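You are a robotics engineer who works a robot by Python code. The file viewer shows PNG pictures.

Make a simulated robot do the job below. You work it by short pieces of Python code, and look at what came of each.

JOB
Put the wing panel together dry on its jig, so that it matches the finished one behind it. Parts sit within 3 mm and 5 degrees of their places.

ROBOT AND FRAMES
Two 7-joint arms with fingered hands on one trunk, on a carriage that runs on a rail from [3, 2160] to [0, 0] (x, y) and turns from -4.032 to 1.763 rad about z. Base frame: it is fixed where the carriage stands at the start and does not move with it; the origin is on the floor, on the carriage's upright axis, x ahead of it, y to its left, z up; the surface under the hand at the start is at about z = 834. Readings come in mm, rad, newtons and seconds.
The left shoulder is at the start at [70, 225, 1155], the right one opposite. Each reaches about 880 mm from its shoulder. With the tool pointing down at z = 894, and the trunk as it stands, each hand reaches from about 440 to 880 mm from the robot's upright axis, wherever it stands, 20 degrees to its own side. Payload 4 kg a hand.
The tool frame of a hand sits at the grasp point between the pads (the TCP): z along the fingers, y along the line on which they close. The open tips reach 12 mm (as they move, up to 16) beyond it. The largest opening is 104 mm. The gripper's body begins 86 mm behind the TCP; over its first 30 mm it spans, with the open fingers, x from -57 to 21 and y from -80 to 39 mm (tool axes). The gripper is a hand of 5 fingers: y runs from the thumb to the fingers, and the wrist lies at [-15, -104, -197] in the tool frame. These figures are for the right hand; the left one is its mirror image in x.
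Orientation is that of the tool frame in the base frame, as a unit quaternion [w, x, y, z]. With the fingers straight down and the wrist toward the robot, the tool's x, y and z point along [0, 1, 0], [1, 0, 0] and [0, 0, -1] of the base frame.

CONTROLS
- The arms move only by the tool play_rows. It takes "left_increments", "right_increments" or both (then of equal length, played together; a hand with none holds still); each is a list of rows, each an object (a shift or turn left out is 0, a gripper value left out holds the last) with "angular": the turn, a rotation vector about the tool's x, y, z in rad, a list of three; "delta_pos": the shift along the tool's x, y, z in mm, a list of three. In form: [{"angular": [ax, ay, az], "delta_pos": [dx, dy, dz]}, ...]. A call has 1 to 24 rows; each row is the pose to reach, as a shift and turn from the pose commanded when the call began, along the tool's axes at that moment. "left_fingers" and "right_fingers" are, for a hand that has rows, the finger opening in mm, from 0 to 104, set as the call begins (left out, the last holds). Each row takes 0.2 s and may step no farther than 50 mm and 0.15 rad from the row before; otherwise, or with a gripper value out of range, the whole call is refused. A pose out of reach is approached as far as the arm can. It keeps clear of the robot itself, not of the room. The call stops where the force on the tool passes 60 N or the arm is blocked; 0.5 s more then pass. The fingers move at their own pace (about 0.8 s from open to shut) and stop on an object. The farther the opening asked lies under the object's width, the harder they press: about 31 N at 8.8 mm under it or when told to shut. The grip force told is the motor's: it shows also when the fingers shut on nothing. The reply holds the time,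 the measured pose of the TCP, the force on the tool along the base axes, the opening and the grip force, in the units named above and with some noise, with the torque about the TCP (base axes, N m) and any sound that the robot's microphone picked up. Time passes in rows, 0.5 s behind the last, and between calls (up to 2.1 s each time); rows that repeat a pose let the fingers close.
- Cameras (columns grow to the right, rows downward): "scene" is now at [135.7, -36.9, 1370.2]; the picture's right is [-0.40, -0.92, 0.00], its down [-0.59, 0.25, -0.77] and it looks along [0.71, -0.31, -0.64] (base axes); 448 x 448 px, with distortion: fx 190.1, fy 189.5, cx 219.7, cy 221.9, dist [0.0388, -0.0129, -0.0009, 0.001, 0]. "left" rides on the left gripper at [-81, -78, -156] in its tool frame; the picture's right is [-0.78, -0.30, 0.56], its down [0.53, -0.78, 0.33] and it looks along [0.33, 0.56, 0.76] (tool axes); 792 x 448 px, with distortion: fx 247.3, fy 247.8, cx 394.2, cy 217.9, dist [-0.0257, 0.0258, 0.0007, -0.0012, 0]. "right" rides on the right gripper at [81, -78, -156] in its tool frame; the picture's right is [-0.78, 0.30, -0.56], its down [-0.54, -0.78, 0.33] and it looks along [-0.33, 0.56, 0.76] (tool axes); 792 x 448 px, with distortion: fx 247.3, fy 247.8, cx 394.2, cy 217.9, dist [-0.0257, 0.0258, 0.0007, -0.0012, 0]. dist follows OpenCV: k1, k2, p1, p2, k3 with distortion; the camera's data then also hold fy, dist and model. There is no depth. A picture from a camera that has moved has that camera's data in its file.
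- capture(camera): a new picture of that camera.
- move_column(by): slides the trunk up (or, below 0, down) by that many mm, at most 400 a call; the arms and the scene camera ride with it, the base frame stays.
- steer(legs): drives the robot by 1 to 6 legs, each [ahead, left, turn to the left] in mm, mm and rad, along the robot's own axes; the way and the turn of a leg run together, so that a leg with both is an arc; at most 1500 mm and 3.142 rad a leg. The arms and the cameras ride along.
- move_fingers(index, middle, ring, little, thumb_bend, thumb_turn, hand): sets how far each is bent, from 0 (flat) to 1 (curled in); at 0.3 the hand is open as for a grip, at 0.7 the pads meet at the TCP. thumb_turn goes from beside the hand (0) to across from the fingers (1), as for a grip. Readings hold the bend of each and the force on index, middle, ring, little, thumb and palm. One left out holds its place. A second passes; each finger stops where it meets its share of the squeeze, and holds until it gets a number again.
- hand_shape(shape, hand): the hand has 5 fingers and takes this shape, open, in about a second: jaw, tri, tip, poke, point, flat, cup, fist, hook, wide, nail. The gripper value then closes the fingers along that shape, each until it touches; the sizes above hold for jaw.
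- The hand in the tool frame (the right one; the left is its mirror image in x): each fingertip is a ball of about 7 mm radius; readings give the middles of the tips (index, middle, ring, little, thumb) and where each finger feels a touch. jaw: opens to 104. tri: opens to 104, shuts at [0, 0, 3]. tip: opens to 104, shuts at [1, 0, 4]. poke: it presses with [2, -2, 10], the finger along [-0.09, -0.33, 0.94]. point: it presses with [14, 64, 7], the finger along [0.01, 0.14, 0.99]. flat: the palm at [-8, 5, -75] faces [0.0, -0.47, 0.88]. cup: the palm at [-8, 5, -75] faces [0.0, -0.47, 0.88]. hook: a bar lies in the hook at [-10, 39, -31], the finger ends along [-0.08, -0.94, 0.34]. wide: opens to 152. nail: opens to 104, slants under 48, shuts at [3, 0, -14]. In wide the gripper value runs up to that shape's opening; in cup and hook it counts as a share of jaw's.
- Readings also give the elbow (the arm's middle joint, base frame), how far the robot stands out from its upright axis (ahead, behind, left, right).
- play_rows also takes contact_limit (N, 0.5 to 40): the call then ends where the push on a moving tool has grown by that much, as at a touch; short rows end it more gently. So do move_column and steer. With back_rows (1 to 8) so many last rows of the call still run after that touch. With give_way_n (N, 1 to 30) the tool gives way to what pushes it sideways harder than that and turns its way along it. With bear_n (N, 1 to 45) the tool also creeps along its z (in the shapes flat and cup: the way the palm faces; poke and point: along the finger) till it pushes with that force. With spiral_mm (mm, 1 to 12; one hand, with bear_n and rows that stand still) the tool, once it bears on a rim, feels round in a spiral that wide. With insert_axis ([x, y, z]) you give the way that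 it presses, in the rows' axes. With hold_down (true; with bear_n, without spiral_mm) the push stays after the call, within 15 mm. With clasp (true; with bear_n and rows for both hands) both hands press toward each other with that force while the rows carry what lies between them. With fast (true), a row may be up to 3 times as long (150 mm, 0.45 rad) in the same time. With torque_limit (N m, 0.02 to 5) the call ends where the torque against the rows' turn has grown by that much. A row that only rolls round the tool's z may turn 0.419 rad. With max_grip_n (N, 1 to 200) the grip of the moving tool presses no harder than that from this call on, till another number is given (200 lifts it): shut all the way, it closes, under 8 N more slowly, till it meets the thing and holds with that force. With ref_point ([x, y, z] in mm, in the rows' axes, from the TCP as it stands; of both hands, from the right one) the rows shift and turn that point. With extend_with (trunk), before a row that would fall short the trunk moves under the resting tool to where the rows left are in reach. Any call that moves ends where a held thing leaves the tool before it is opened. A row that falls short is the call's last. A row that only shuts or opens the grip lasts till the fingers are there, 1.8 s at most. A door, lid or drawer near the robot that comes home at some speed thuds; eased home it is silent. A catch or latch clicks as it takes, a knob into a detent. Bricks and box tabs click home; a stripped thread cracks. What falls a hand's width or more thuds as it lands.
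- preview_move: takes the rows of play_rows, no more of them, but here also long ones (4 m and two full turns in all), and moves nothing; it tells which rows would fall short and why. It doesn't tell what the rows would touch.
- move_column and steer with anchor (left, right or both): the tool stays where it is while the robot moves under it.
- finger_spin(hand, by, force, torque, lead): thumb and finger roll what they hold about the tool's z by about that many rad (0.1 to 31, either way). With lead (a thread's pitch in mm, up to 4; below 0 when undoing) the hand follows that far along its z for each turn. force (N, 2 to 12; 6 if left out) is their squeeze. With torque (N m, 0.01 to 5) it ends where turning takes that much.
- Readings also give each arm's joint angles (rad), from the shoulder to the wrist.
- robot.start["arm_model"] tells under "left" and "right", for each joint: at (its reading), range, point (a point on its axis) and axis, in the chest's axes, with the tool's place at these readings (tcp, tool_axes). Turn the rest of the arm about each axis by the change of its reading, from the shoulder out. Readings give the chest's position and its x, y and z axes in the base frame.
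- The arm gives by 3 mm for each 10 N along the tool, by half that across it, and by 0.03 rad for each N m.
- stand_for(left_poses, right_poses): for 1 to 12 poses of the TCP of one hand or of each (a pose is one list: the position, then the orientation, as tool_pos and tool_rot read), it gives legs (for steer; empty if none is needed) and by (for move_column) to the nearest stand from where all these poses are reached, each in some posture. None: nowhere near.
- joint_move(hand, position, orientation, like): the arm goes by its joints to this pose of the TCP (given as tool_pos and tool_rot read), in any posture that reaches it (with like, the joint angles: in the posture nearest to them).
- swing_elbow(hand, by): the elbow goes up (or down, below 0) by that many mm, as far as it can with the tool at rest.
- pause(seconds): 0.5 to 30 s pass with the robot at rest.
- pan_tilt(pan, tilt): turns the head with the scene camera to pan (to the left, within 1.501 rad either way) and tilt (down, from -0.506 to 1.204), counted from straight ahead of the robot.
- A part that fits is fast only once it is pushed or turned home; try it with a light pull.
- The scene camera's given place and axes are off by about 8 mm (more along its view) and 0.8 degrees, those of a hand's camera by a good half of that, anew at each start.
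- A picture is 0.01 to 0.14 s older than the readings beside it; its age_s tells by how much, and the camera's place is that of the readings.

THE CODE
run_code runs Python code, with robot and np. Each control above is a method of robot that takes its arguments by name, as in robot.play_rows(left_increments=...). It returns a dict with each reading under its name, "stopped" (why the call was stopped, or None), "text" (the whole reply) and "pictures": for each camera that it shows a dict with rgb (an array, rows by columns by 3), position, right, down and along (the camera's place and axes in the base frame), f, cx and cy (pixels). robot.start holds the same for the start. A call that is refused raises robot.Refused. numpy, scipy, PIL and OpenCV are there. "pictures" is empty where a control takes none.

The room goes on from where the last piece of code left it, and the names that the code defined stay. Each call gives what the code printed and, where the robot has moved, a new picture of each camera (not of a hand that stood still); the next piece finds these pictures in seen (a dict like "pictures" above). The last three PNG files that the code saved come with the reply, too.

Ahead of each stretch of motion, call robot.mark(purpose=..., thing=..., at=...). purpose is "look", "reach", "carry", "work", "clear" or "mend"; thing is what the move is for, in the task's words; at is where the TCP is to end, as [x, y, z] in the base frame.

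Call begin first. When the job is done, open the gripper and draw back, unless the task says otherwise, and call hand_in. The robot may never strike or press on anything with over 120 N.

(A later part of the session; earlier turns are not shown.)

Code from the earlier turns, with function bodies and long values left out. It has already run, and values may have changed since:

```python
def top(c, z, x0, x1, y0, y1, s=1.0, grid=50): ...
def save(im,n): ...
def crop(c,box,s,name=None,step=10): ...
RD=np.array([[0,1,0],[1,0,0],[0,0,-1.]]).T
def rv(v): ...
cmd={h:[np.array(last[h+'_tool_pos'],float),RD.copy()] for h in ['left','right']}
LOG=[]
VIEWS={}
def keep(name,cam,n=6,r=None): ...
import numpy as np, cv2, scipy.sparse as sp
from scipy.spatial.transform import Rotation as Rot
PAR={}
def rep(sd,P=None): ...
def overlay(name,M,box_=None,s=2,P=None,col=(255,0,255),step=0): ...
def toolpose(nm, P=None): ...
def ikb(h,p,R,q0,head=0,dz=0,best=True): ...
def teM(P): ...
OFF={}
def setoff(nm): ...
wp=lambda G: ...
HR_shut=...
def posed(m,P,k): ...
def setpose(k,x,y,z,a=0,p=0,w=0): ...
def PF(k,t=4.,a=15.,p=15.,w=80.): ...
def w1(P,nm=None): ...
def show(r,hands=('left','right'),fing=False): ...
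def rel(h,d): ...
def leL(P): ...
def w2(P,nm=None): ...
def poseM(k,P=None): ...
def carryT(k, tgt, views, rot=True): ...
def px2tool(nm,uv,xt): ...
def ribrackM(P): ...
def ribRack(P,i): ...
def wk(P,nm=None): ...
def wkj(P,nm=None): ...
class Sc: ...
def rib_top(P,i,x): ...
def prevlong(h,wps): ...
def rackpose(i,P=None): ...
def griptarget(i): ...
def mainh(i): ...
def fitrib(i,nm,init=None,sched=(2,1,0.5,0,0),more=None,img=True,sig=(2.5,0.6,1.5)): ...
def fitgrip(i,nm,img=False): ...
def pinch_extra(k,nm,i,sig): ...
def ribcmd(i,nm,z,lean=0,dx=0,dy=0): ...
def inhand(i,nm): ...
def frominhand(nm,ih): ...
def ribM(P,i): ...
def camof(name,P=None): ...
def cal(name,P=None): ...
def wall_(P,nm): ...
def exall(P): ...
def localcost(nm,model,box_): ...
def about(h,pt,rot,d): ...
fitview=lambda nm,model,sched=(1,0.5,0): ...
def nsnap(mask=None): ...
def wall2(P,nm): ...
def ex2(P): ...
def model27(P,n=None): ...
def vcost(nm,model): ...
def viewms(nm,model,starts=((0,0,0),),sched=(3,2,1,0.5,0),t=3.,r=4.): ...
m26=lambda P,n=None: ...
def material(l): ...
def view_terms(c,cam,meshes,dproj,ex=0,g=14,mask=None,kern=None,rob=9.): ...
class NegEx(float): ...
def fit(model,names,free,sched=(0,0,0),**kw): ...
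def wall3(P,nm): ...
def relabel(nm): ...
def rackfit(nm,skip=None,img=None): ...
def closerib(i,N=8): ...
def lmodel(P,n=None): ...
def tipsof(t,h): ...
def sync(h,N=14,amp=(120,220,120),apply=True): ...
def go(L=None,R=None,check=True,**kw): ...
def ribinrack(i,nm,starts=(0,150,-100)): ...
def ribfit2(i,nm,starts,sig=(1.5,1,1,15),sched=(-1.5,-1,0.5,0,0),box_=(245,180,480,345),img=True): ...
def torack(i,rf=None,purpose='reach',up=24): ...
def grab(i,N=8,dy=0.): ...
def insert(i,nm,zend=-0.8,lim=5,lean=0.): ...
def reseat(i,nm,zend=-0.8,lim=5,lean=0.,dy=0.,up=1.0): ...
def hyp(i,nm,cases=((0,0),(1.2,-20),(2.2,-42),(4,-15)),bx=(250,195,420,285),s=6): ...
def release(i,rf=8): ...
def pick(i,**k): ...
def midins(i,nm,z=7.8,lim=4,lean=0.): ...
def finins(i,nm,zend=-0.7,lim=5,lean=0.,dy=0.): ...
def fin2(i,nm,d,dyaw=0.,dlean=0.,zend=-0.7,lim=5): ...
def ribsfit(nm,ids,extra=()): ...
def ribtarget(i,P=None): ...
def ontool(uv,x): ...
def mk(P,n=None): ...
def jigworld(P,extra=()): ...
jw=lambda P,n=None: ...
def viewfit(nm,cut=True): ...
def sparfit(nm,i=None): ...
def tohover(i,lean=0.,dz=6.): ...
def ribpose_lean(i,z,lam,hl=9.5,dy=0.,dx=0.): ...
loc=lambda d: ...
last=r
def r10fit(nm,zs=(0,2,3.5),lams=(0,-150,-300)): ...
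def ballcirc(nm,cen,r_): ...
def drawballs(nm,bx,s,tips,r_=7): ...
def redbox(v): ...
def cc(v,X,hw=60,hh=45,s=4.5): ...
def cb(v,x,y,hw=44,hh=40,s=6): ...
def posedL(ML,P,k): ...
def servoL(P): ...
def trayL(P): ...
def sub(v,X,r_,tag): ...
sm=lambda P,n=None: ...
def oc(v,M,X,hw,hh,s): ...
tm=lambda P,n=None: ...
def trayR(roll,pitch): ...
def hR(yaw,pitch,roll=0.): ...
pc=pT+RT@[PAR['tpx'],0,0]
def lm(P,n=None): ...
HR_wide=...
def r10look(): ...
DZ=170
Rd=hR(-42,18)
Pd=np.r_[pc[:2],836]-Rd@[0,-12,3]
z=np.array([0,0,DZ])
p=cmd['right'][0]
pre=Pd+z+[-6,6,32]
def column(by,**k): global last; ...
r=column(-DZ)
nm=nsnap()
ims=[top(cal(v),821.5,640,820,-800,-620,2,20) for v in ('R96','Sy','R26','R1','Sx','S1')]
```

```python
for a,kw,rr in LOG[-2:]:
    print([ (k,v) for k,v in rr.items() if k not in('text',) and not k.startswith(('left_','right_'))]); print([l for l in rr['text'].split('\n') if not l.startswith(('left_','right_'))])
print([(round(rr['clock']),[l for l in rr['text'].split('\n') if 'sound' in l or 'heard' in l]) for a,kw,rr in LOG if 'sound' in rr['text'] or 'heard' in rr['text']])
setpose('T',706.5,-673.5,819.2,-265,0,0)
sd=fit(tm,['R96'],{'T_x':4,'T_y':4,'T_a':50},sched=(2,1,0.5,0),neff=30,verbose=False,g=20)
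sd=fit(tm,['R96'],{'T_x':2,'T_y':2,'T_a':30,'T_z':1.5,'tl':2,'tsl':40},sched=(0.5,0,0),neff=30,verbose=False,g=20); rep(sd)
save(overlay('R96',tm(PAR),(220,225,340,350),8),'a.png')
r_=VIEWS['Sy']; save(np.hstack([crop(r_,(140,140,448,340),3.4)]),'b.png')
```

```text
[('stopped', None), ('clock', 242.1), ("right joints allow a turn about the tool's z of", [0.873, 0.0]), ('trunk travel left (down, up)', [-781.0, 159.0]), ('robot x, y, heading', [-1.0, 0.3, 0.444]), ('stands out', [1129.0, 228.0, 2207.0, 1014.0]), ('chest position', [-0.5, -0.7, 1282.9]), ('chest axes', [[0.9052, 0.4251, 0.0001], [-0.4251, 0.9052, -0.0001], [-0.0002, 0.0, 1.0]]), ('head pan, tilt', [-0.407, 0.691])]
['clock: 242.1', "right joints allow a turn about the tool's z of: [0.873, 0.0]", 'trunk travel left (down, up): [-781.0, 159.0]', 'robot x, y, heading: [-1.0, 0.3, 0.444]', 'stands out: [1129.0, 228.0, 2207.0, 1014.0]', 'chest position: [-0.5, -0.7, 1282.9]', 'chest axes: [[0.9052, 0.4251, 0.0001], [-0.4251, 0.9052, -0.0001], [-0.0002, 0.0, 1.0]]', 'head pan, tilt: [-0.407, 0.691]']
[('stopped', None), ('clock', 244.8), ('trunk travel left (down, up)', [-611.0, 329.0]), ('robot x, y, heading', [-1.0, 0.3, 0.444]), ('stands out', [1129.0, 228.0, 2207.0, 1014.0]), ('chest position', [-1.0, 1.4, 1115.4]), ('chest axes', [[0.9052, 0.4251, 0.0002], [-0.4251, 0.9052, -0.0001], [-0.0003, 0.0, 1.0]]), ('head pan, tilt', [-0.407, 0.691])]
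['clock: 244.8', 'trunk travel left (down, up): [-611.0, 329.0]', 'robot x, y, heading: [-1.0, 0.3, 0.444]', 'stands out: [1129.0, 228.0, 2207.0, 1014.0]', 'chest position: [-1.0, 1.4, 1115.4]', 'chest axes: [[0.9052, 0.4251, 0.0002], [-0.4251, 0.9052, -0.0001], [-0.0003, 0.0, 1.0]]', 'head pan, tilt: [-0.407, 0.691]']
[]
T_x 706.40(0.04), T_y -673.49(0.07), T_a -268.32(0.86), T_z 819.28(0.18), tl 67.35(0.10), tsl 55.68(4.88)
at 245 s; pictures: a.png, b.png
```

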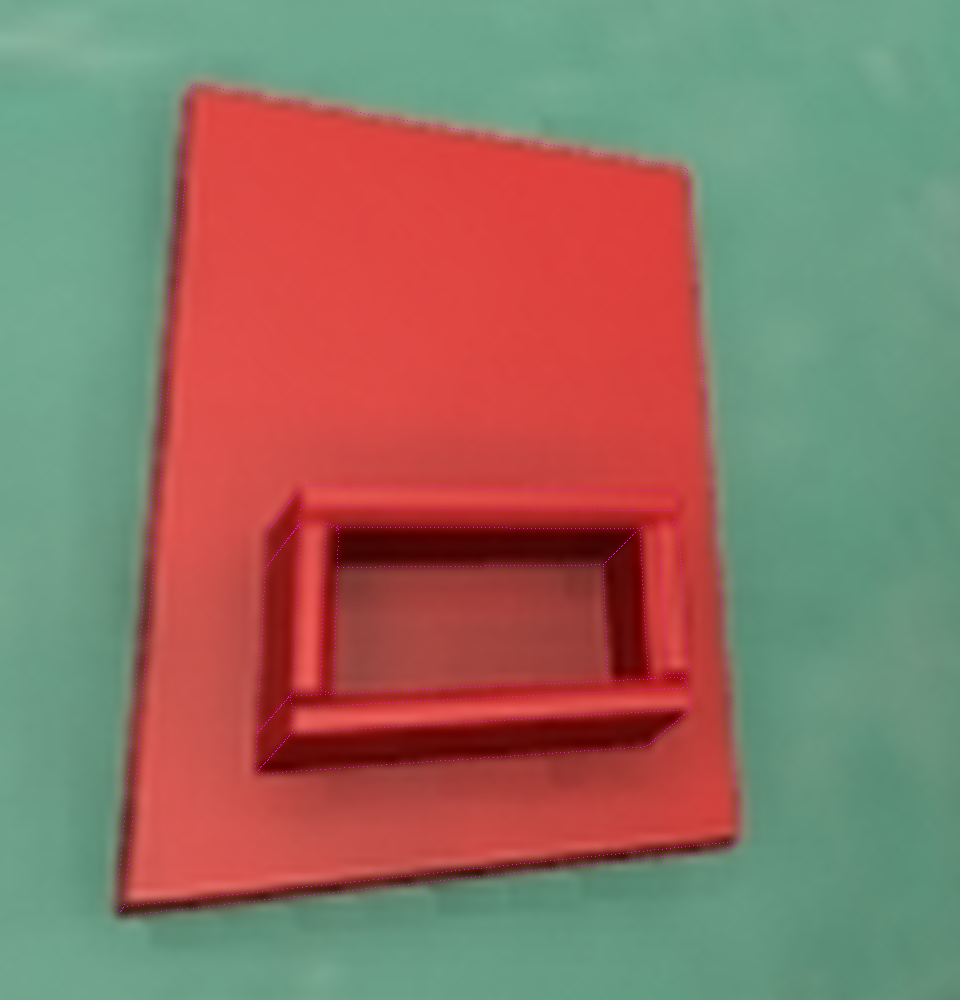

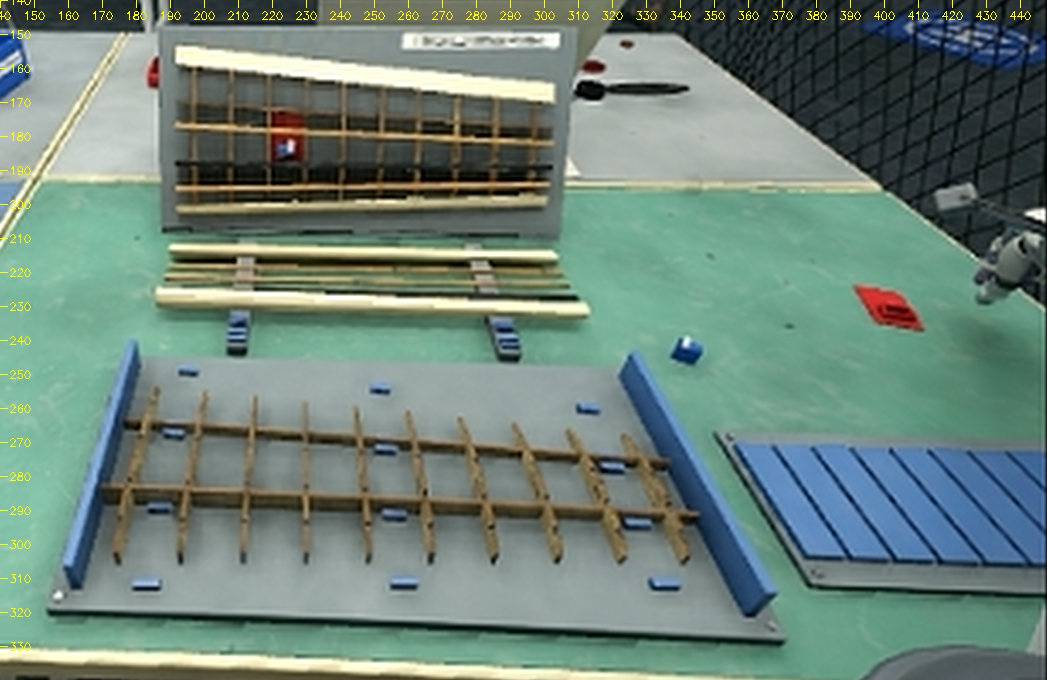

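```python
PAR['T_z']=819.2; pT,RT=poseM('T'); pc=pT+RT@[PAR['tpx'],0,0]; print(pc,np.degrees(PAR['T_a']*1e-3))
tail=lambda y2:[(np.array([640,-600,900]),hR(y2,4)),(np.array([465,29,900]),hR(0,-10)),(np.array([465,29,860]),hR(0,-10))]
for yaw,pitch in ((-15.4,4),(-25,4),(-30,5),(-30,7),(-35,5)):
    R_=hR(yaw,pitch); P_=np.r_[pc[:2],831]-R_@[0,0,3.4]; s=ikb('right',P_,R_,np.array(last['right_joint angles']),25.4,-40); print('direct',yaw,pitch,s[0].round(2),round(s[1],1))
    prevlong('right',[(P_+[0,0,25],R_),(P_,R_),(P_+[-10,10,20],R_)]+tail(yaw))
Rd=hR(-42,18); Pd=np.r_[pc[:2],836]-Rd@[0,-12,3]
for D in (40,60):
  dv=np.array([-0.74,0.67,0])*D
  for y2 in (-15,-28,-40):
    R_=hR(y2,4); P_=np.r_[pc[:2],831]+dv-R_@[0,0,3.4]; print('drag',D,y2)
    prevlong('right',[(Pd+[0,0,15],Rd),(Pd-[0,0,3],Rd),(Pd+dv,Rd),(P_+[0,0,25],R_),(P_,R_)]+tail(y2))
```

```text
[ 723.578 -678.21   819.2  ] -15.373837409556373
direct -15.4 4 [ 2.22  1.62 -2.56  0.83 -1.55  0.51 -3.  ] 41.9
right hand would fall short: row 1, 2, 3, 4 (row 1: joint 7 at its end (1 is at the shoulder); short by 42.0 mm and 0.349 rad; another posture of the arm reaches the last pose; with extend_with the robot looks for a place from which the rows are in reach)
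direct -25 4 [ 0.17  1.49 -0.41  0.69 -1.57  0.61 -3.  ] 19.9
right hand would fall short: row 1, 2, 3 (row 1: joint 7 at its end (1 is at the shoulder); short by 32.0 mm and 0.192 rad; another posture of the arm reaches the last pose; with extend_with the robot looks for a place from which the rows are in reach)
direct -30 5 [ 0.45  1.47 -0.66  0.62 -1.57  0.63 -3.  ] 7.5
right hand would fall short: row 1, 2 (row 1: joint 7 at its end (1 is at the shoulder); short by 14.0 mm and 0.07 rad; another posture of the arm reaches the last pose; with extend_with the robot looks for a place from which the rows are in reach)
direct -30 7 [ 0.29  1.47 -0.5   0.64 -1.57  0.6  -3.  ] 4.2
right hand would fall short: row 1, 2 (row 1: joint 7 at its end (1 is at the shoulder); short by 6.0 mm and 0.035 rad; another posture of the arm reaches the last pose; with extend_with the robot looks for a place from which the rows are in reach)
direct -35 5 [ 0.75  1.45 -0.97  0.56 -1.57  0.66 -2.94] 0.1
every row is in reach
drag 40 -15
every row is in reach
drag 40 -28
every row is in reach
drag 40 -40
every row is in reach
drag 60 -15
every row is in reach
drag 60 -28
every row is in reach
drag 60 -40
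every row is in reach
at 245 s; pictures: scene
```

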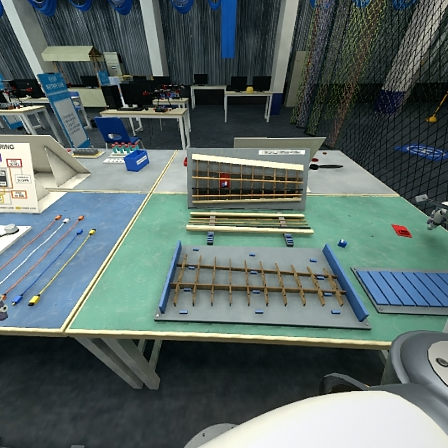

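```python
setoff('R96'); th=np.array(last['right_fingertips'][4]); print(th,OFF['right'][0])
Rd=hR(-40,18); Pd=np.r_[pc[:2]+[-0.8,0.3],833.5]-Rd@[0,-11.8,3]-OFF['right'][0]*0.7
robot.mark(purpose='reach',thing='servo tray',at=Pd.tolist())
r=go(R=[(Pd+[0,-12,30],Rd),(Pd+[0,0,14],Rd)],step=30,rad=10,quiet=True)
nm=nsnap(); p0=[PAR['T_'+a] for a in 'xya']
sd=fit(tm,[nm],{'T_x':3,'T_y':3,'T_a':30},sched=(2,1,0.5,0,0),neff=30,verbose=False,g=20); rep(sd); setoff(nm)
pT,RT=poseM('T'); pc=pT+RT@[PAR['tpx'],0,0]; tp,tR=toolpose(nm); print('thumb-pocket',(tp+tR@np.array(last['right_fingertips'][4])-pc).round(1))
save(overlay(nm,tm(PAR),(300,180,460,360),5),'a.png')
```

```text
[  0.2 -12.1   3.4] [1.032 0.531 1.417]
sync right 14 dp [-0.01  0.22  0.11] drot [ 1.8 -1.  -0.2] rms [0.29 0.36 0.42]
R97 cam-tcp [ 731.2 -686.6  853.7] -cmd [ 1.2 -1.9  0.6] rot [-3.8 -2.8 -1.2] -read [ 0.3 -0.6  2.2]
T_x 707.67(0.03), T_y -670.19(0.06), T_a -260.90(1.33)
thumb-pocket [-1.6 -5.  27.5]
at 246 s; pictures: scene, right, a.png
```

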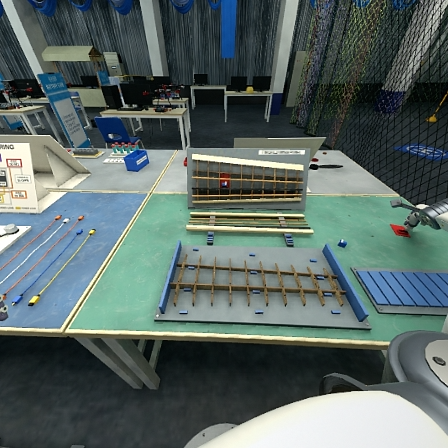

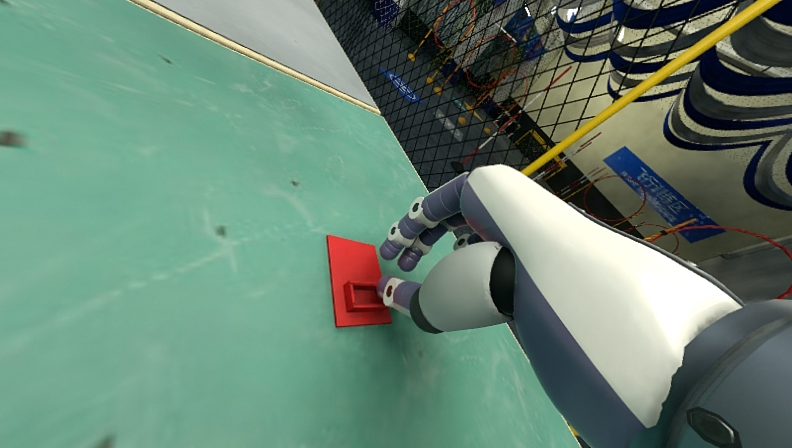

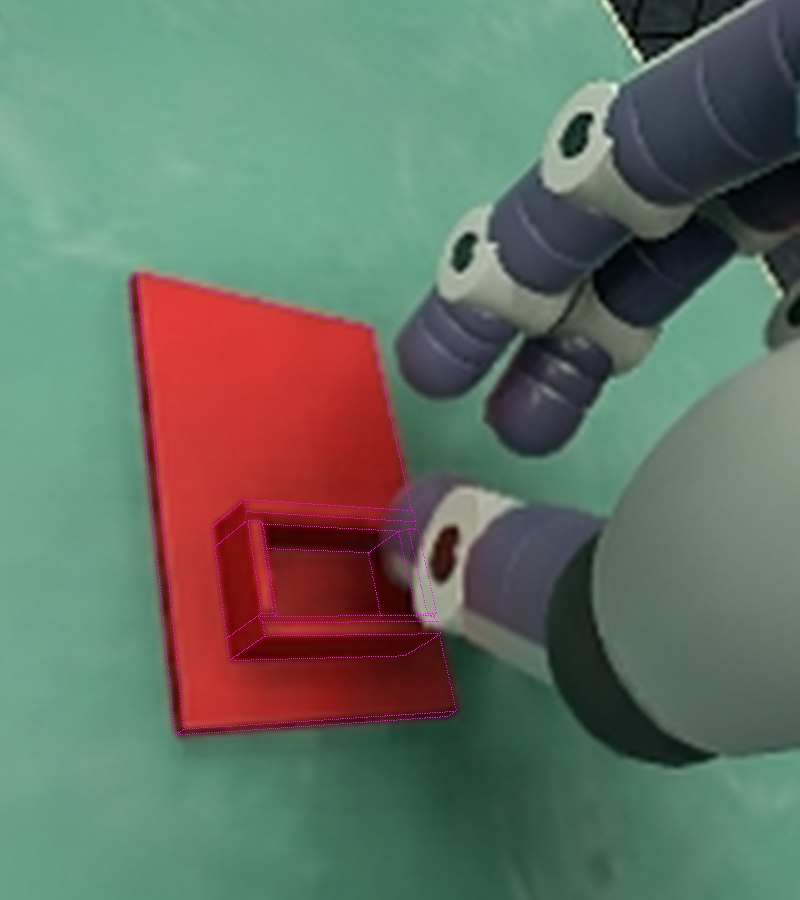

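```python
sd=fit(tm,[nm],{'T_x':3,'T_y':3,'T_a':30,'T_z':3},sched=(0.5,0,0),neff=30,verbose=False,g=20); rep(sd)
pT,RT=poseM('T'); pc=pT+RT@[PAR['tpx'],0,0]; d=pc-(tp+tR@np.array([0,-11.8,3])); print(d)
p=cmd['right'][0]; dd=np.r_[d[:2]+[-0.3,0.2],0]
r=go(R=[(p+dd+[0,0,-3],None),(p+dd+[0,0,d[2]+13.5],None)],step=3,contact_limit=2.5,rad=1,fing=True)
nm=nsnap(); sd=fit(tm,[nm],{'T_x':3,'T_y':3,'T_a':30,'T_z':2},sched=(2,1,0.5,0,0),neff=30,verbose=False,g=20); rep(sd)
pT,RT=poseM('T'); pc=pT+RT@[PAR['tpx'],0,0]; tp,tR=toolpose(nm); print('thumb-pocket',(RT.T@(tp+tR@np.array(last['right_fingertips'][4])-pc)).round(1))
save(overlay(nm,tm(PAR),(310,190,450,340),6),'a.png')
```

```text
T_x 707.39(0.06), T_y -669.43(0.17), T_a -260.23(1.28), T_z 820.32(0.23)
[  1.292   5.996 -26.869]
t 248.2 stopped: None
  right [ 730.7 -677.8  842.5] err [-0.2  0.7  2.8] F [0.9, 0.0, 2.2] T [0.02, -0.02, -0.02] gap 7.6 grip 0.0
    ff [0.0, 0.1, 0.1, 0.0, 1.9, 0.0] tips [[9.4, 12.0, 3.8], [-8.5, 10.7, 4.0], [0.2, -11.6, 3.2]]
   right_touch : [None, None, None, None, [-4.2, -14.7, 4.8]]
sync right 14 dp [ 0.14 -0.15  0.12] drot [-1.3 -0.2  0.3] rms [0.34 0.35 0.4 ]
R98 cam-tcp [ 731.1 -678.9  840.3] -cmd [ 0.  -0.2  0.4] rot [-1.3 -3.4  0.9] -read [ 0.4 -1.1 -2.2]
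T_x 706.20(0.08), T_y -668.68(0.21), T_a -259.56(1.52), T_z 818.21(0.25)
thumb-pocket [-0.1  1.  15.4]
at 248 s; pictures: scene, right, a.png
```

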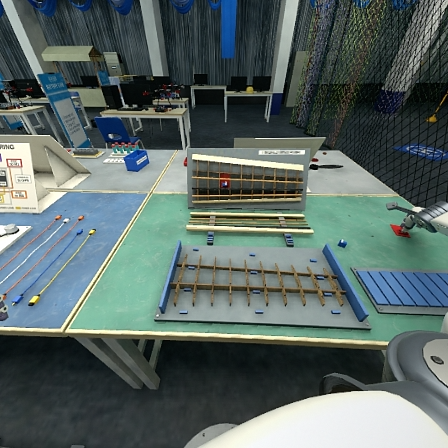

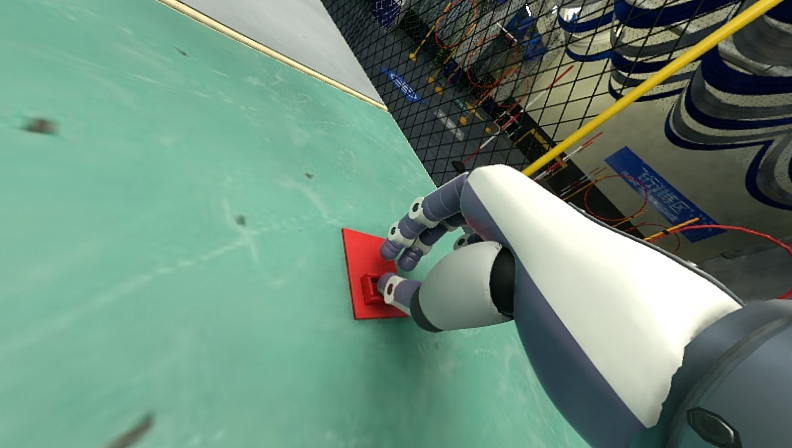

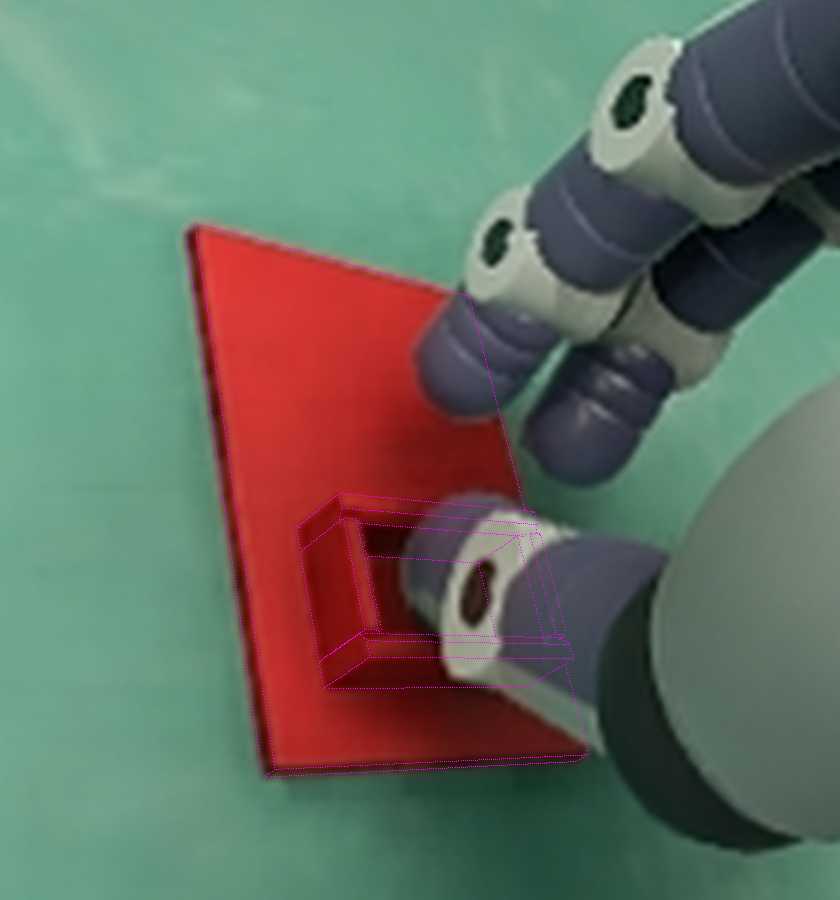

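```python
p=cmd['right'][0]; dv=np.array([-43,34,0.8]); robot.mark(purpose='work',thing='servo tray',at=(p+dv).tolist())
r=go(R=(p+dv,None),step=12,fing=True)
nm=nsnap(); setpose('T',PAR['T_x']+dv[0],PAR['T_y']+dv[1],819,-300,0,0); res=[]
for a0 in (-260,-400,-540):
    pcn=toolpose(nm)[0]+toolpose(nm)[1]@np.array([0,-11.8,3]); o=pcn-rv([0,0,a0*1e-3])@[PAR['tpx'],0,0]; setpose('T',o[0],o[1],819,a0,0,0)
    sd=fit(tm,[nm],{'T_x':5,'T_y':5,'T_a':150},sched=(-3,-2,2,1,0.5,0,0),neff=30,verbose=False,g=20); res.append((localcost(nm,tm,(320,200,400,335)),[PAR['T_'+a] for a in 'xyzapw'])); print(res[-1])
setpose('T',*min(res)[1]); save(overlay(nm,tm(PAR),(310,190,450,340),6),'a.png')
```

```text
t 250.0 stopped: None
  right [ 687.4 -645.1  841.9] err [-0.7 -0.5  1.2] F [0.8, -0.8, 1.2] T [-0.02, 0.03, 0.01] gap 6.3 grip 0.0
    ff [0.1, 0.1, 0.0, 0.1, 2.3, 0.1] tips [[9.4, 12.0, 3.8], [-8.5, 10.7, 4.0], [-0.2, -11.8, 4.0]]
   right_touch : [None, None, None, None, [-3.2, -15.1, 5.6]]
sync right 14 dp [-0.13  0.18 -0.2 ] drot [ 0.6  1.  -0.2] rms [0.3  0.41 0.37]
R99 cam-tcp [ 689.6 -646.1  841.2] -cmd [ 1.7 -1.7  0.8] rot [-2.3 -4.1 -1.2] -read [ 2.2 -1.  -0.7]
(120.4631309274755, [663.9671535144772, -634.3867831571592, 819, -299.16841085048355, 0, 0])
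(118.97936908381183, [663.9534469545714, -634.3788653496912, 819, -299.3856014937284, 0, 0])
(116.50417587548125, [663.9567820296043, -634.3652276674384, 819, -299.8153750660233, 0, 0])
at 250 s; pictures: scene, right, a.png
```

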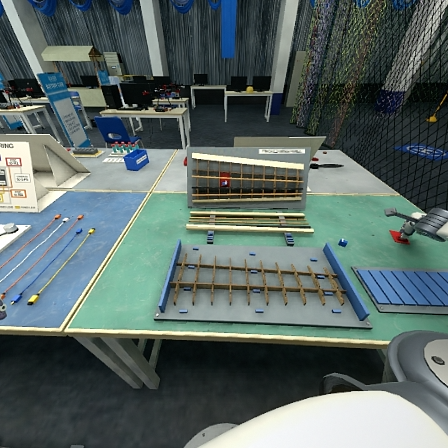

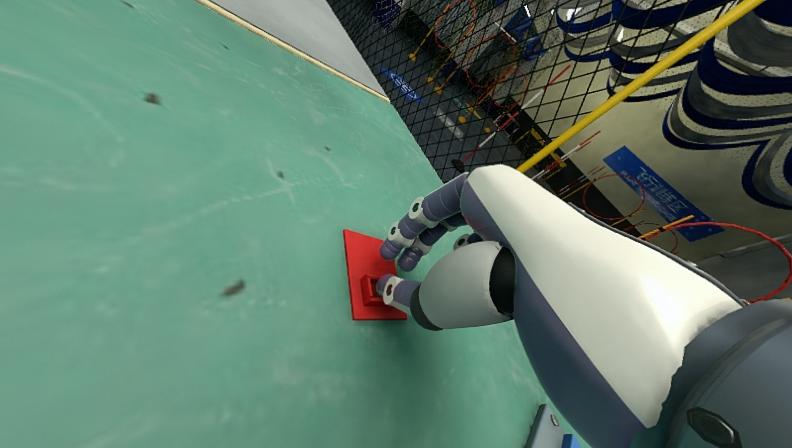

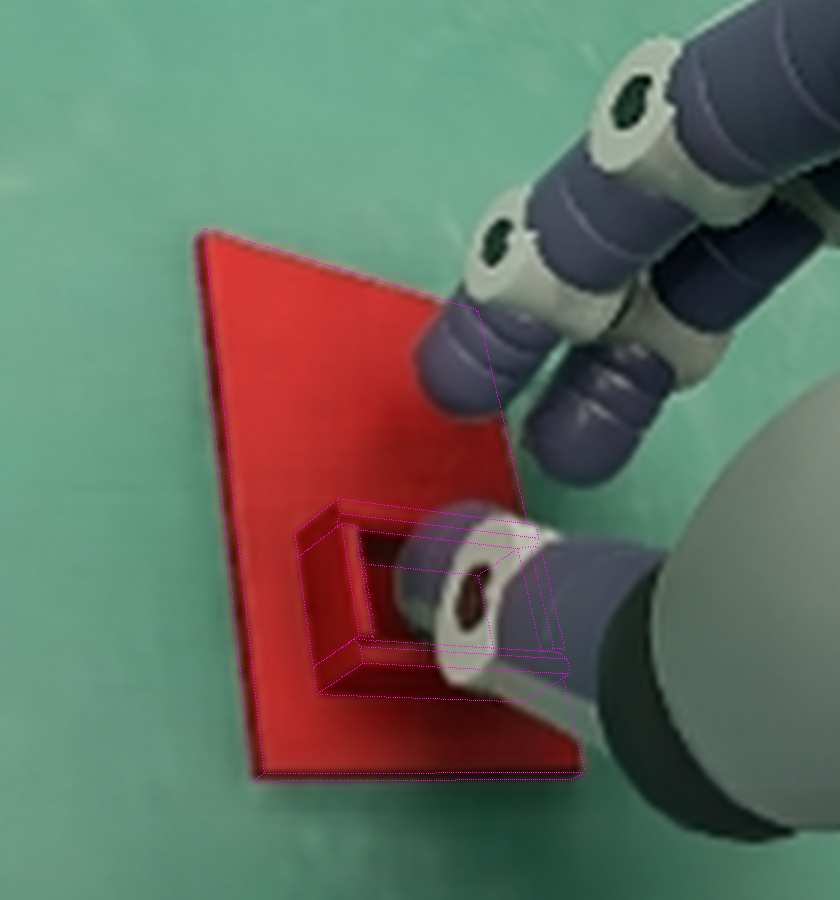

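```python
pT,RT=poseM('T'); pc=pT+RT@[PAR['tpx'],0,0]; Rg=hR(np.degrees(PAR['T_a']*1e-3)-1.5,4); off=np.array([1.2,-1.,0.6])
Pg=np.r_[pc[:2],819.2+11.3]-Rg@[0,-0.3,3.6]-off; print(Pg)
p=cmd['right'][0]
prevlong('right',[(p+[0,0,14],cmd['right'][1]),(Pg+[0,0,24],Rg),(Pg-[0,0,2],Rg),(Pg+[0,0,20],Rg)]+tail(-17))
robot.mark(purpose='reach',thing='servo tray',at=Pg.tolist())
r=go(R=[(p+[0,0,13],None),(Pg+[0,0,22],Rg)],step=14,astep=0.1,rad=5); print(r['right_joint angles'])
nm=nsnap(); sd=fit(tm,[nm],{'T_x':4,'T_y':4,'T_a':50},sched=(-2,2,1,0.5),neff=30,verbose=False,g=20); sd=fit(tm,[nm],{'T_x':3,'T_y':3,'T_a':30,'T_z':2},sched=(0.5,0,0),neff=30,verbose=False,g=20); rep(sd)
pT,RT=poseM('T'); pc=pT+RT@[PAR['tpx'],0,0]; tp,tR=toolpose(nm); print('pinch-pocket',(RT.T@(tp+tR@np.array([0,-0.3,3.6])-pc)).round(1),Rot.from_matrix(RT.T@tR@RD.T).as_rotvec()*1e3)
save(overlay(nm,tm(PAR),(290,190,450,350),6),'a.png')
```

```text
[ 679.828 -638.644  833.512]
every row is in reach
t 253.5 stopped: None
  right [ 679.3 -637.8  856.7] err [-0.5  0.8  1.2] F [-0.2, 0.6, -0.2] T [-0.01, -0.02, 0.0] gap 8.8 grip 0.1
sync right 14 dp [ 0.06 -0.05  0.16] drot [-0.4 -1.  -0.6] rms [0.33 0.31 0.38]
[-0.703, 2.065, -0.871, 0.983, -2.217, -0.464, -1.218]
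R100 cam-tcp [ 680.  -637.6  856.7] -cmd [0.1 1.1 1. ] rot [-0.4 -0.1 -1.9] -read [ 0.7  0.2 -0. ]
T_x 662.60(0.12), T_y -633.74(0.20), T_a -308.00(2.03), T_z 818.49(0.39)
pinch-pocket [-0.1  1.6 34.6] [ -1.115 -71.187 -20.481]
at 254 s; pictures: scene, right, a.png
```

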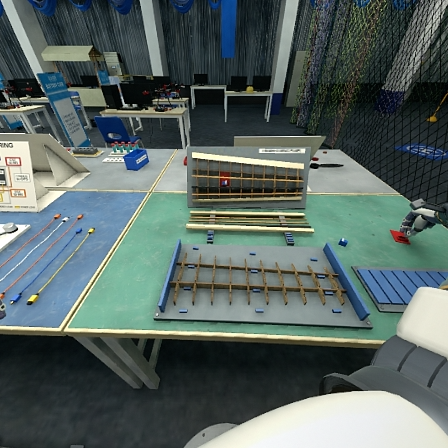

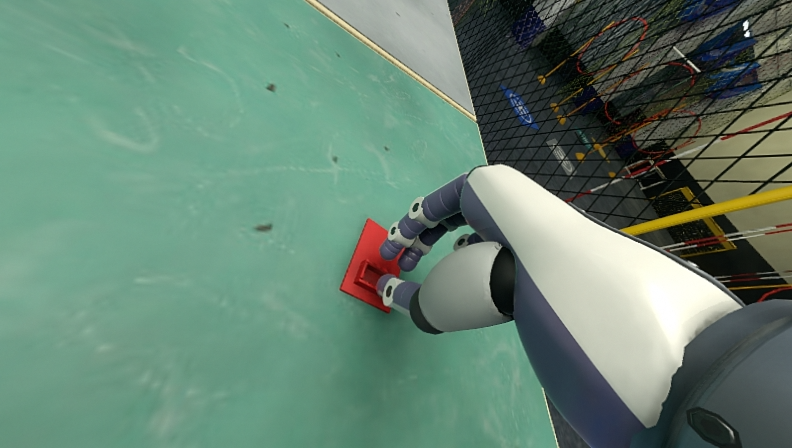

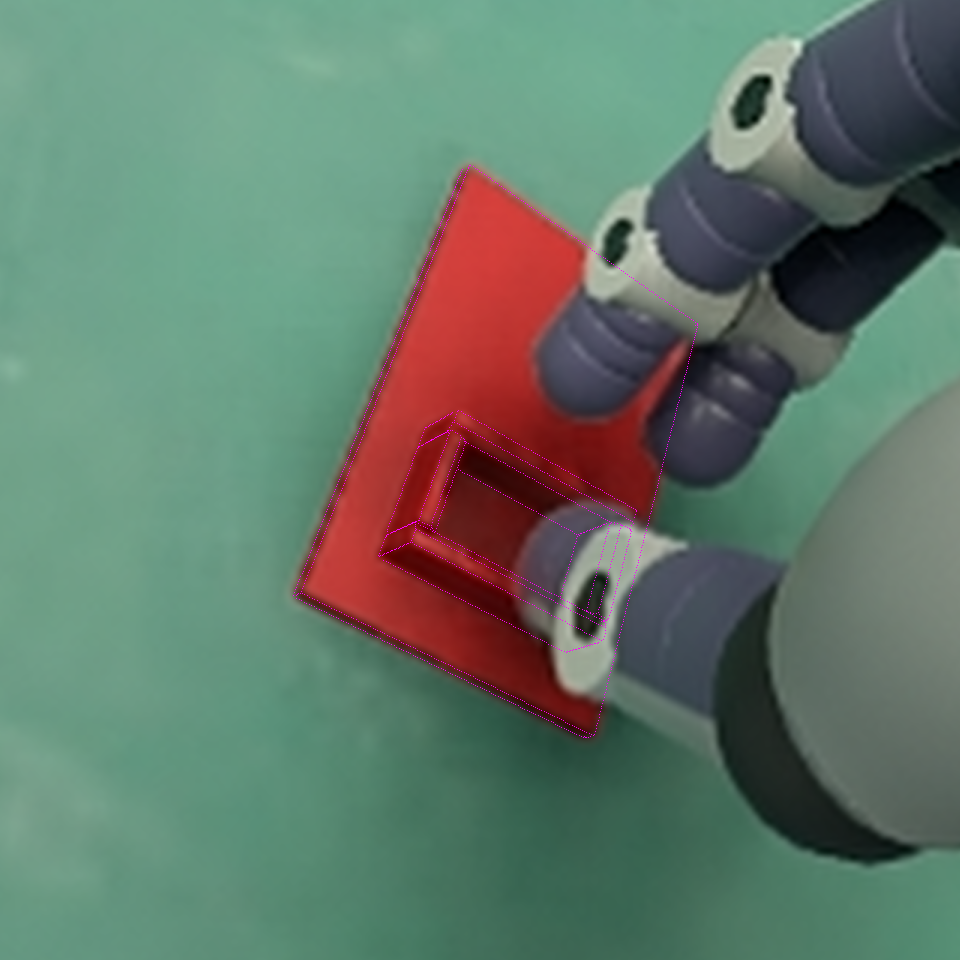

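```python
print(last['right_elbow'])
base=[(Pg-[0,0,2],Rg),(Pg+[0,0,20],Rg)]
sv_=[(np.array([465,29,900]),hR(0,-10)),(np.array([646,-409,890]),hR(-30,0)),(np.array([646,-409,841]),hR(-30,0)),(np.array([646,-409,900]),hR(-30,0)),(np.array([560,-200,900]),hR(-105,0)),(np.array([461,29,900]),hR(-180,0)),(np.array([461,29,862]),hR(-180,0))]
prevlong('right',base+tail(-17)); prevlong('right',base+tail(-17)+sv_)
prevlong('right',base+[(np.array([640,-600,900]),hR(-17,4)),(np.array([560,-300,900]),hR(-17,4)),(np.array([465,29,900]),hR(0,-10)),(np.array([465,29,850]),hR(0,-12))])
for p_,R_ in [(Pg,Rg),((560,-300,900),hR(-9,0)),((465,29,850),hR(0,-12))]:
    q=np.array(last['right_joint angles']) if p_ is Pg else s[0]; s=ikb('right',p_,R_,q,25.4,-40); print(s[0].round(2),round(s[1],1),s[4].round())
```

```text
[386.8, -406.2, 1213.5]
every row is in reach
every row is in reach
every row is in reach
[-0.71  1.98 -0.77  0.95 -2.33 -0.41 -1.2 ] 0.0 [ 378. -421. 1198.]
[ 1.12  1.93 -1.29  2.25 -2.15  1.03 -1.97] 0.0 [ 218. -505. 1164.]
[ 1.74  0.83 -1.94  2.28 -2.06  1.46 -1.18] 0.0 [ 479. -286. 1148.]
at 254 s; pictures: scene
```

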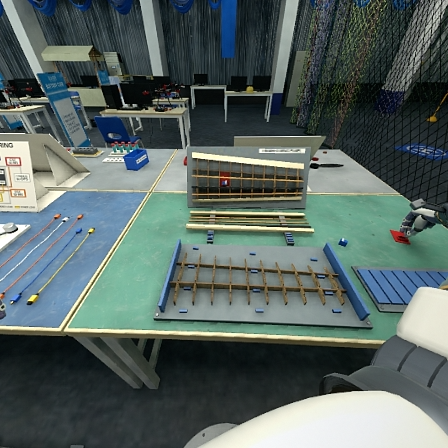

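```python
p,R=cmd['right']; d=pc-(tp+tR@np.array([0,-0.3,3.6])); R1=rv([0,0,0.012])@R; dd=np.r_[d[:2],0]
t=p+dd+[0,0,d[2]+9.0]; robot.mark(purpose='reach',thing='servo tray',at=t.tolist())
r=go(R=[(p+dd+[0,0,-6],R1),(t,R1)],rf=28,step=4,contact_limit=3,rad=2,fing=True); print(r['right_joint angles'])
def trayfit(nm,F={'T_x':3,'T_y':3,'T_a':40,'T_z':2},mask=None):
    sd=fit(tm,[nm],{k:v for k,v in F.items() if k!='T_z'},sched=(-1.5,1,0.5),neff=30,verbose=False,g=20); sd=fit(tm,[nm],F,sched=(0.5,0,0),neff=30,verbose=False,g=20); rep(sd)
    pT,RT=poseM('T'); pc=pT+RT@[PAR['tpx'],0,0]; tp,tR=toolpose(nm); ft=last['right_fingertips']
    print('balls-pocket',[(RT.T@(tp+tR@np.array(ft[j])-pc)).round(1) for j in (0,1,4)],'hand rot',(Rot.from_matrix(RT.T@tR@RD.T).as_rotvec()*1e3).round()); return pT,RT,pc,tp,tR
HR28=[(366,302),(368,286),(385,283),(420,283),(425,262),(404,263),(382,250),(384,222),(412,192),(440,178),(470,160),(520,160),(792,290),(792,448),(560,448),(500,340),(420,345),(385,322)]
nm=nsnap(HR28); pT,RT,pc,tp,tR=trayfit(nm); save(overlay(nm,tm(PAR),(310,190,450,340),7),'a.png')
```

```text
t 255.9 stopped: stopped in row 9 (right hand): the force on the tool changed by as much as 
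  right [ 678.9 -638.6  833.6] err [-0.6  1.7 -0. ] F [0.2, 0.0, 0.0] T [0.02, 0.03, -0.01] gap 27.8 grip 0.2
    ff [0.0, 0.1, 0.1, 0.0, 0.2, 0.0] tips [[9.1, 21.5, 4.1], [-8.7, 20.5, 4.0], [0.0, -22.1, 3.4]]
sync right 20 dp [0.28 0.03 0.08] drot [0.2 0.3 0.9] rms [0.49 0.32 0.38]
[-0.761, 2.012, -0.792, 0.944, -2.229, -0.45, -1.243]
R101 cam-tcp [ 680.8 -638.9  834. ] -cmd [1.1 1.3 0.3] rot [ 2.3  1.1 -3.7] -read [ 1.9 -0.3  0.4]
T_x 663.51(0.11), T_y -633.25(0.19), T_a -307.79(1.83), T_z 819.12(0.30)
balls-pocket [array([22.2,  8.8, 12.3]), array([21. , -9. , 12.3]), array([-21.4,   0.1,  10. ])] hand rot [  2. -69. -10.]
at 256 s; pictures: scene, right, a.png
```

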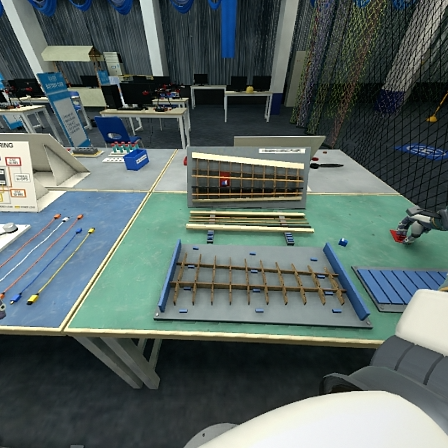

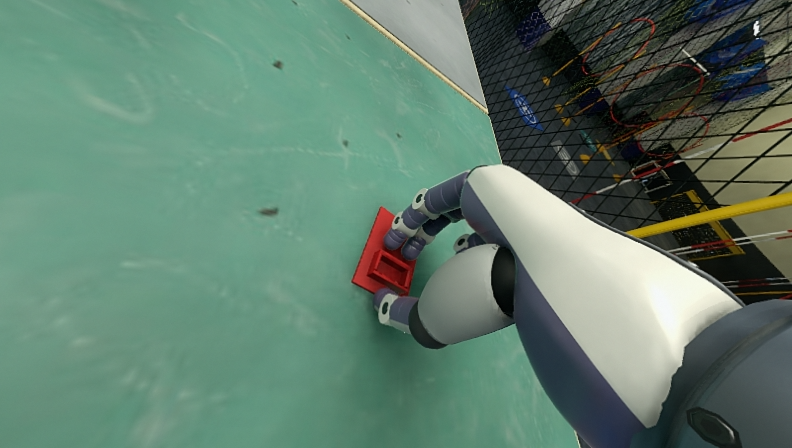

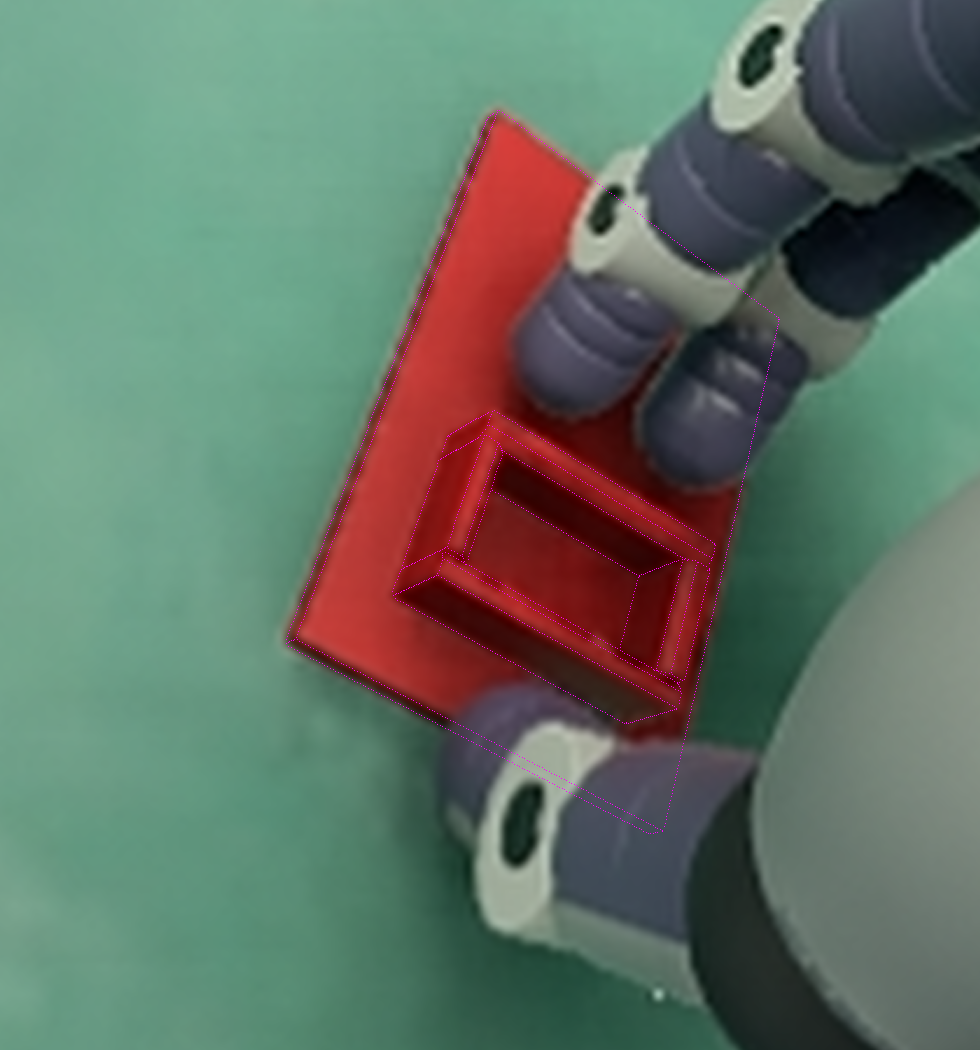

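```python
r=go(R=rel('right',[0,0,-0.4]),rf=0,n=1,max_grip_n=6,fing=True)
HR19=[(368,298),(372,282),(388,279),(420,279),(422,264),(403,265),(381,254),(384,226),(410,195),(440,178),(470,160),(520,160),(792,290),(792,448),(560,448),(500,340),(420,342),(385,318)]
nm=nsnap(HR19); pT,RT,pc,tp,tR=trayfit(nm); im1=overlay(nm,tm(PAR),(330,195,440,320),4.8); ihT=(tR.T@(pT-tp),tR.T@RT)
robot.mark(purpose='carry',thing='servo tray',at=[461,29,860])
r=go(R=rel('right',[0,0,15]),step=6,hold=1,fing=True)
nm=nsnap(HR19); setpose('T',*frominhand(nm,ihT)); pT,RT,pc,tp,tR=trayfit(nm,{'T_x':3,'T_y':3,'T_a':40,'T_z':2,'T_p':60,'T_w':80})
save(np.hstack([im1,overlay(nm,tm(PAR),(330,195,440,320),4.8)]),'a.png')
```

```text
t 256.8 stopped: None
  right [ 680.3 -640.6  834.4] err [ 0.5 -0.4  1.1] F [0.6, -0.4, 3.5] T [0.02, 0.04, 0.02] gap 17.0 grip 5.6
    ff [2.8, 2.0, 0.0, 0.0, 4.8, 0.0] tips [[8.9, 15.9, 3.7], [-9.1, 15.6, 3.4], [-0.2, -16.0, 2.8]]
   right_touch : [[8.9, 10.7, 4.7], [-9.3, 10.1, 3.8], None, None, [-3.1, -15.7, 10.3]]
sync right 14 dp [-0.11  0.28 -0.44] drot [ 0.7  0.9 -0.2] rms [0.47 0.28 0.42]
R102 cam-tcp [ 681.4 -640.7  834. ] -cmd [ 1.7 -0.7  1.1] rot [-0.2 -1.2 -2.4] -read [ 1.1 -0.1 -0.4]
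T_x 665.39(0.12), T_y -634.55(0.19), T_a -310.55(1.93), T_z 819.97(0.32)
balls-pocket [array([15.5,  7.8, 11.4]), array([ 15. , -10.1,  11.7]), array([-16.5,  -1.1,  10.1])] hand rot [  0. -71.  -6.]
t 257.9 stopped: None
  right [ 680.8 -640.3  848. ] err [ 1.1 -0.3  0.2] F [-0.2, -0.3, 1.2] T [0.0, -0.01, -0.01] gap 13.9 grip 5.7
    ff [3.1, 3.1, 0.0, 0.1, 5.6, 0.0] tips [[8.5, 13.8, 3.9], [-7.6, 15.6, 4.5], [-0.7, -17.1, 3.4]]
   right_touch : [[8.1, 9.5, 5.1], [-8.6, 11.0, 4.6], None, None, [-4.8, -15.7, 8.5]]
sync right 14 dp [-0.07 -0.1   0.35] drot [ 0.1 -1.7 -0.3] rms [0.46 0.39 0.49]
R103 cam-tcp [ 680.4 -639.7  847.4] -cmd [ 0.8  0.4 -0.8] rot [ 1.1  1.1 -4.1] -read [-0.4  0.6 -0.6]
T_x 662.94(0.26), T_y -634.46(0.44), T_a -272.04(3.52), T_z 831.71(0.67), T_p -3.24(6.62), T_w -27.72(6.10)
balls-pocket [array([15.1,  7.4, 11.9]), array([16.2, -8.7, 11.3]), array([-16.1,  -0.3,  11. ])] hand rot [  3. -42. -46.]
at 258 s; pictures: scene, right, a.png
```

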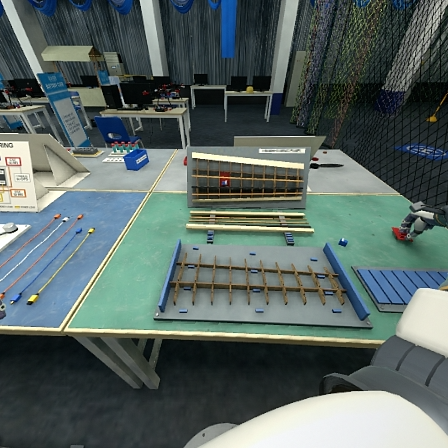

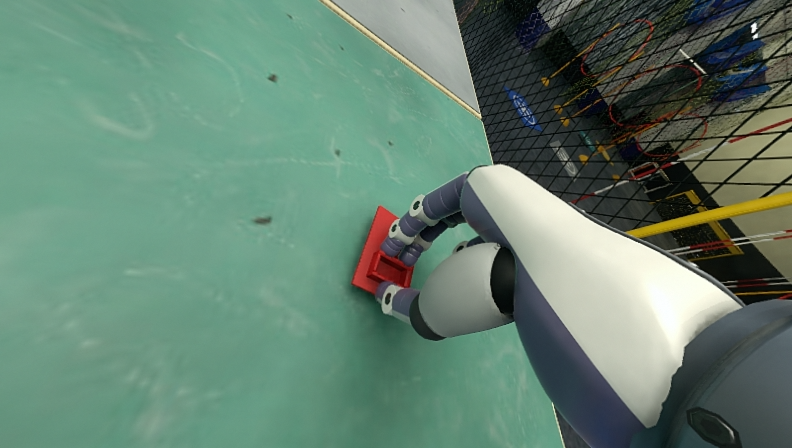

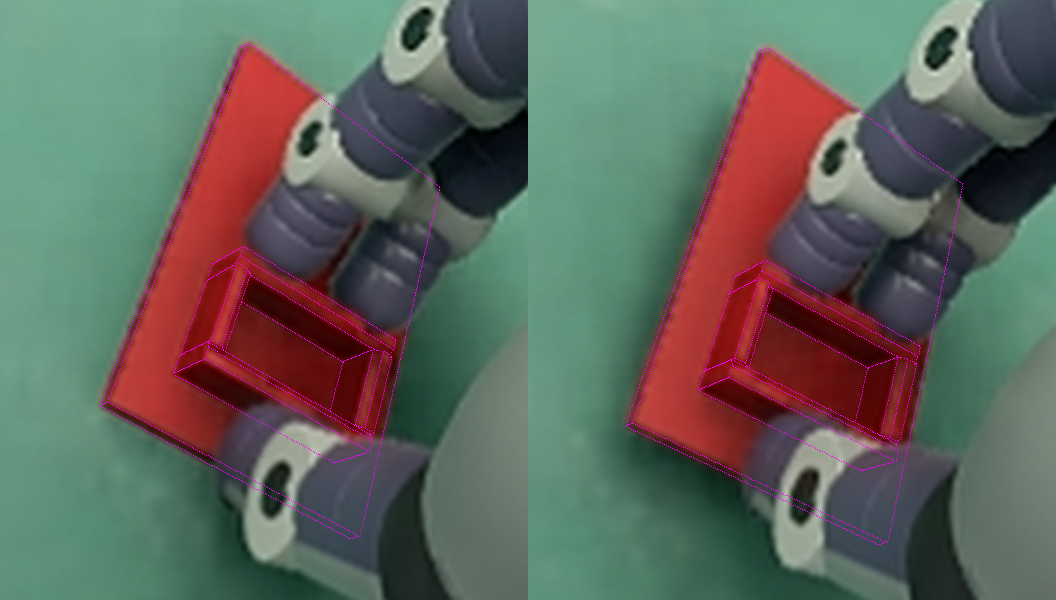

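```python
ihT=(tR.T@(pT-tp),tR.T@RT)
def handfor(ih,o,Rm): Rh=Rm@ih[1].T; return (o-Rh@ih[0],Rh)
def traytarget(h,al=np.radians(20),y=29.8,yaw=-0.008,xf=510.3):
    Rm=rv([0,0,yaw])@rv([0,al,0]); return np.array([xf,y,832.7+h])-Rm@[PAR['tl'],0,0],Rm
ph,Rh=handfor(ihT,*traytarget(29)); ph=ph-[0.8,-0.3,-0.4]; print(ph)
p,R=cmd['right']; wp=[(p+[-5,10,40],None),(np.array([590,-380,915.]),hR(-10,0)),(ph+[5,-40,22],Rh),(ph,Rh)]
prevlong('right',[(w[0],R if w[1] is None else w[1]) for w in wp]+[(ph-[0,0,30],Rh)])
r=go(R=wp,step=42,rad=25,fing=True); print(r['right_joint angles'],r['right_elbow'])
nm=nsnap(HR19); setpose('T',*frominhand(nm,ihT))
save(overlay(nm,jigworld(PAR)+tm(PAR),(200,100,560,400),3),'a.png')
```

```text
[468.896  30.01  893.004]
every row is in reach
t 262.4 stopped: None
  right [469.   28.8 892.8] err [ 0.1 -1.2 -0.2] F [0.3, -0.7, 0.1] T [-0.02, 0.01, -0.01] gap 11.8 grip 6.2
    ff [3.3, 2.5, 0.0, 0.1, 6.3, 0.1] tips [[9.1, 12.6, 4.4], [-9.3, 14.1, 4.5], [-0.8, -15.8, 3.2]]
   right_touch : [[9.5, 9.1, 3.3], [-9.2, 8.7, 4.2], None, None, [0.4, -10.7, 3.7]]
sync right 14 dp [-0.05  0.3  -0.2 ] drot [ 0.5  0.7 -0. ] rms [0.38 0.42 0.49]
[-0.88, 2.491, 0.778, 2.213, -1.653, 1.124, -1.21] [447.8, -256.6, 1278.3]
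R104 cam-tcp [469.5  29.1 892.7] -cmd [ 0.6 -1.2 -0.1] rot [-4.  -0.8 -4.5] -read [ 0.5  0.3 -0.1]
at 262 s; pictures: scene, right, a.png
```

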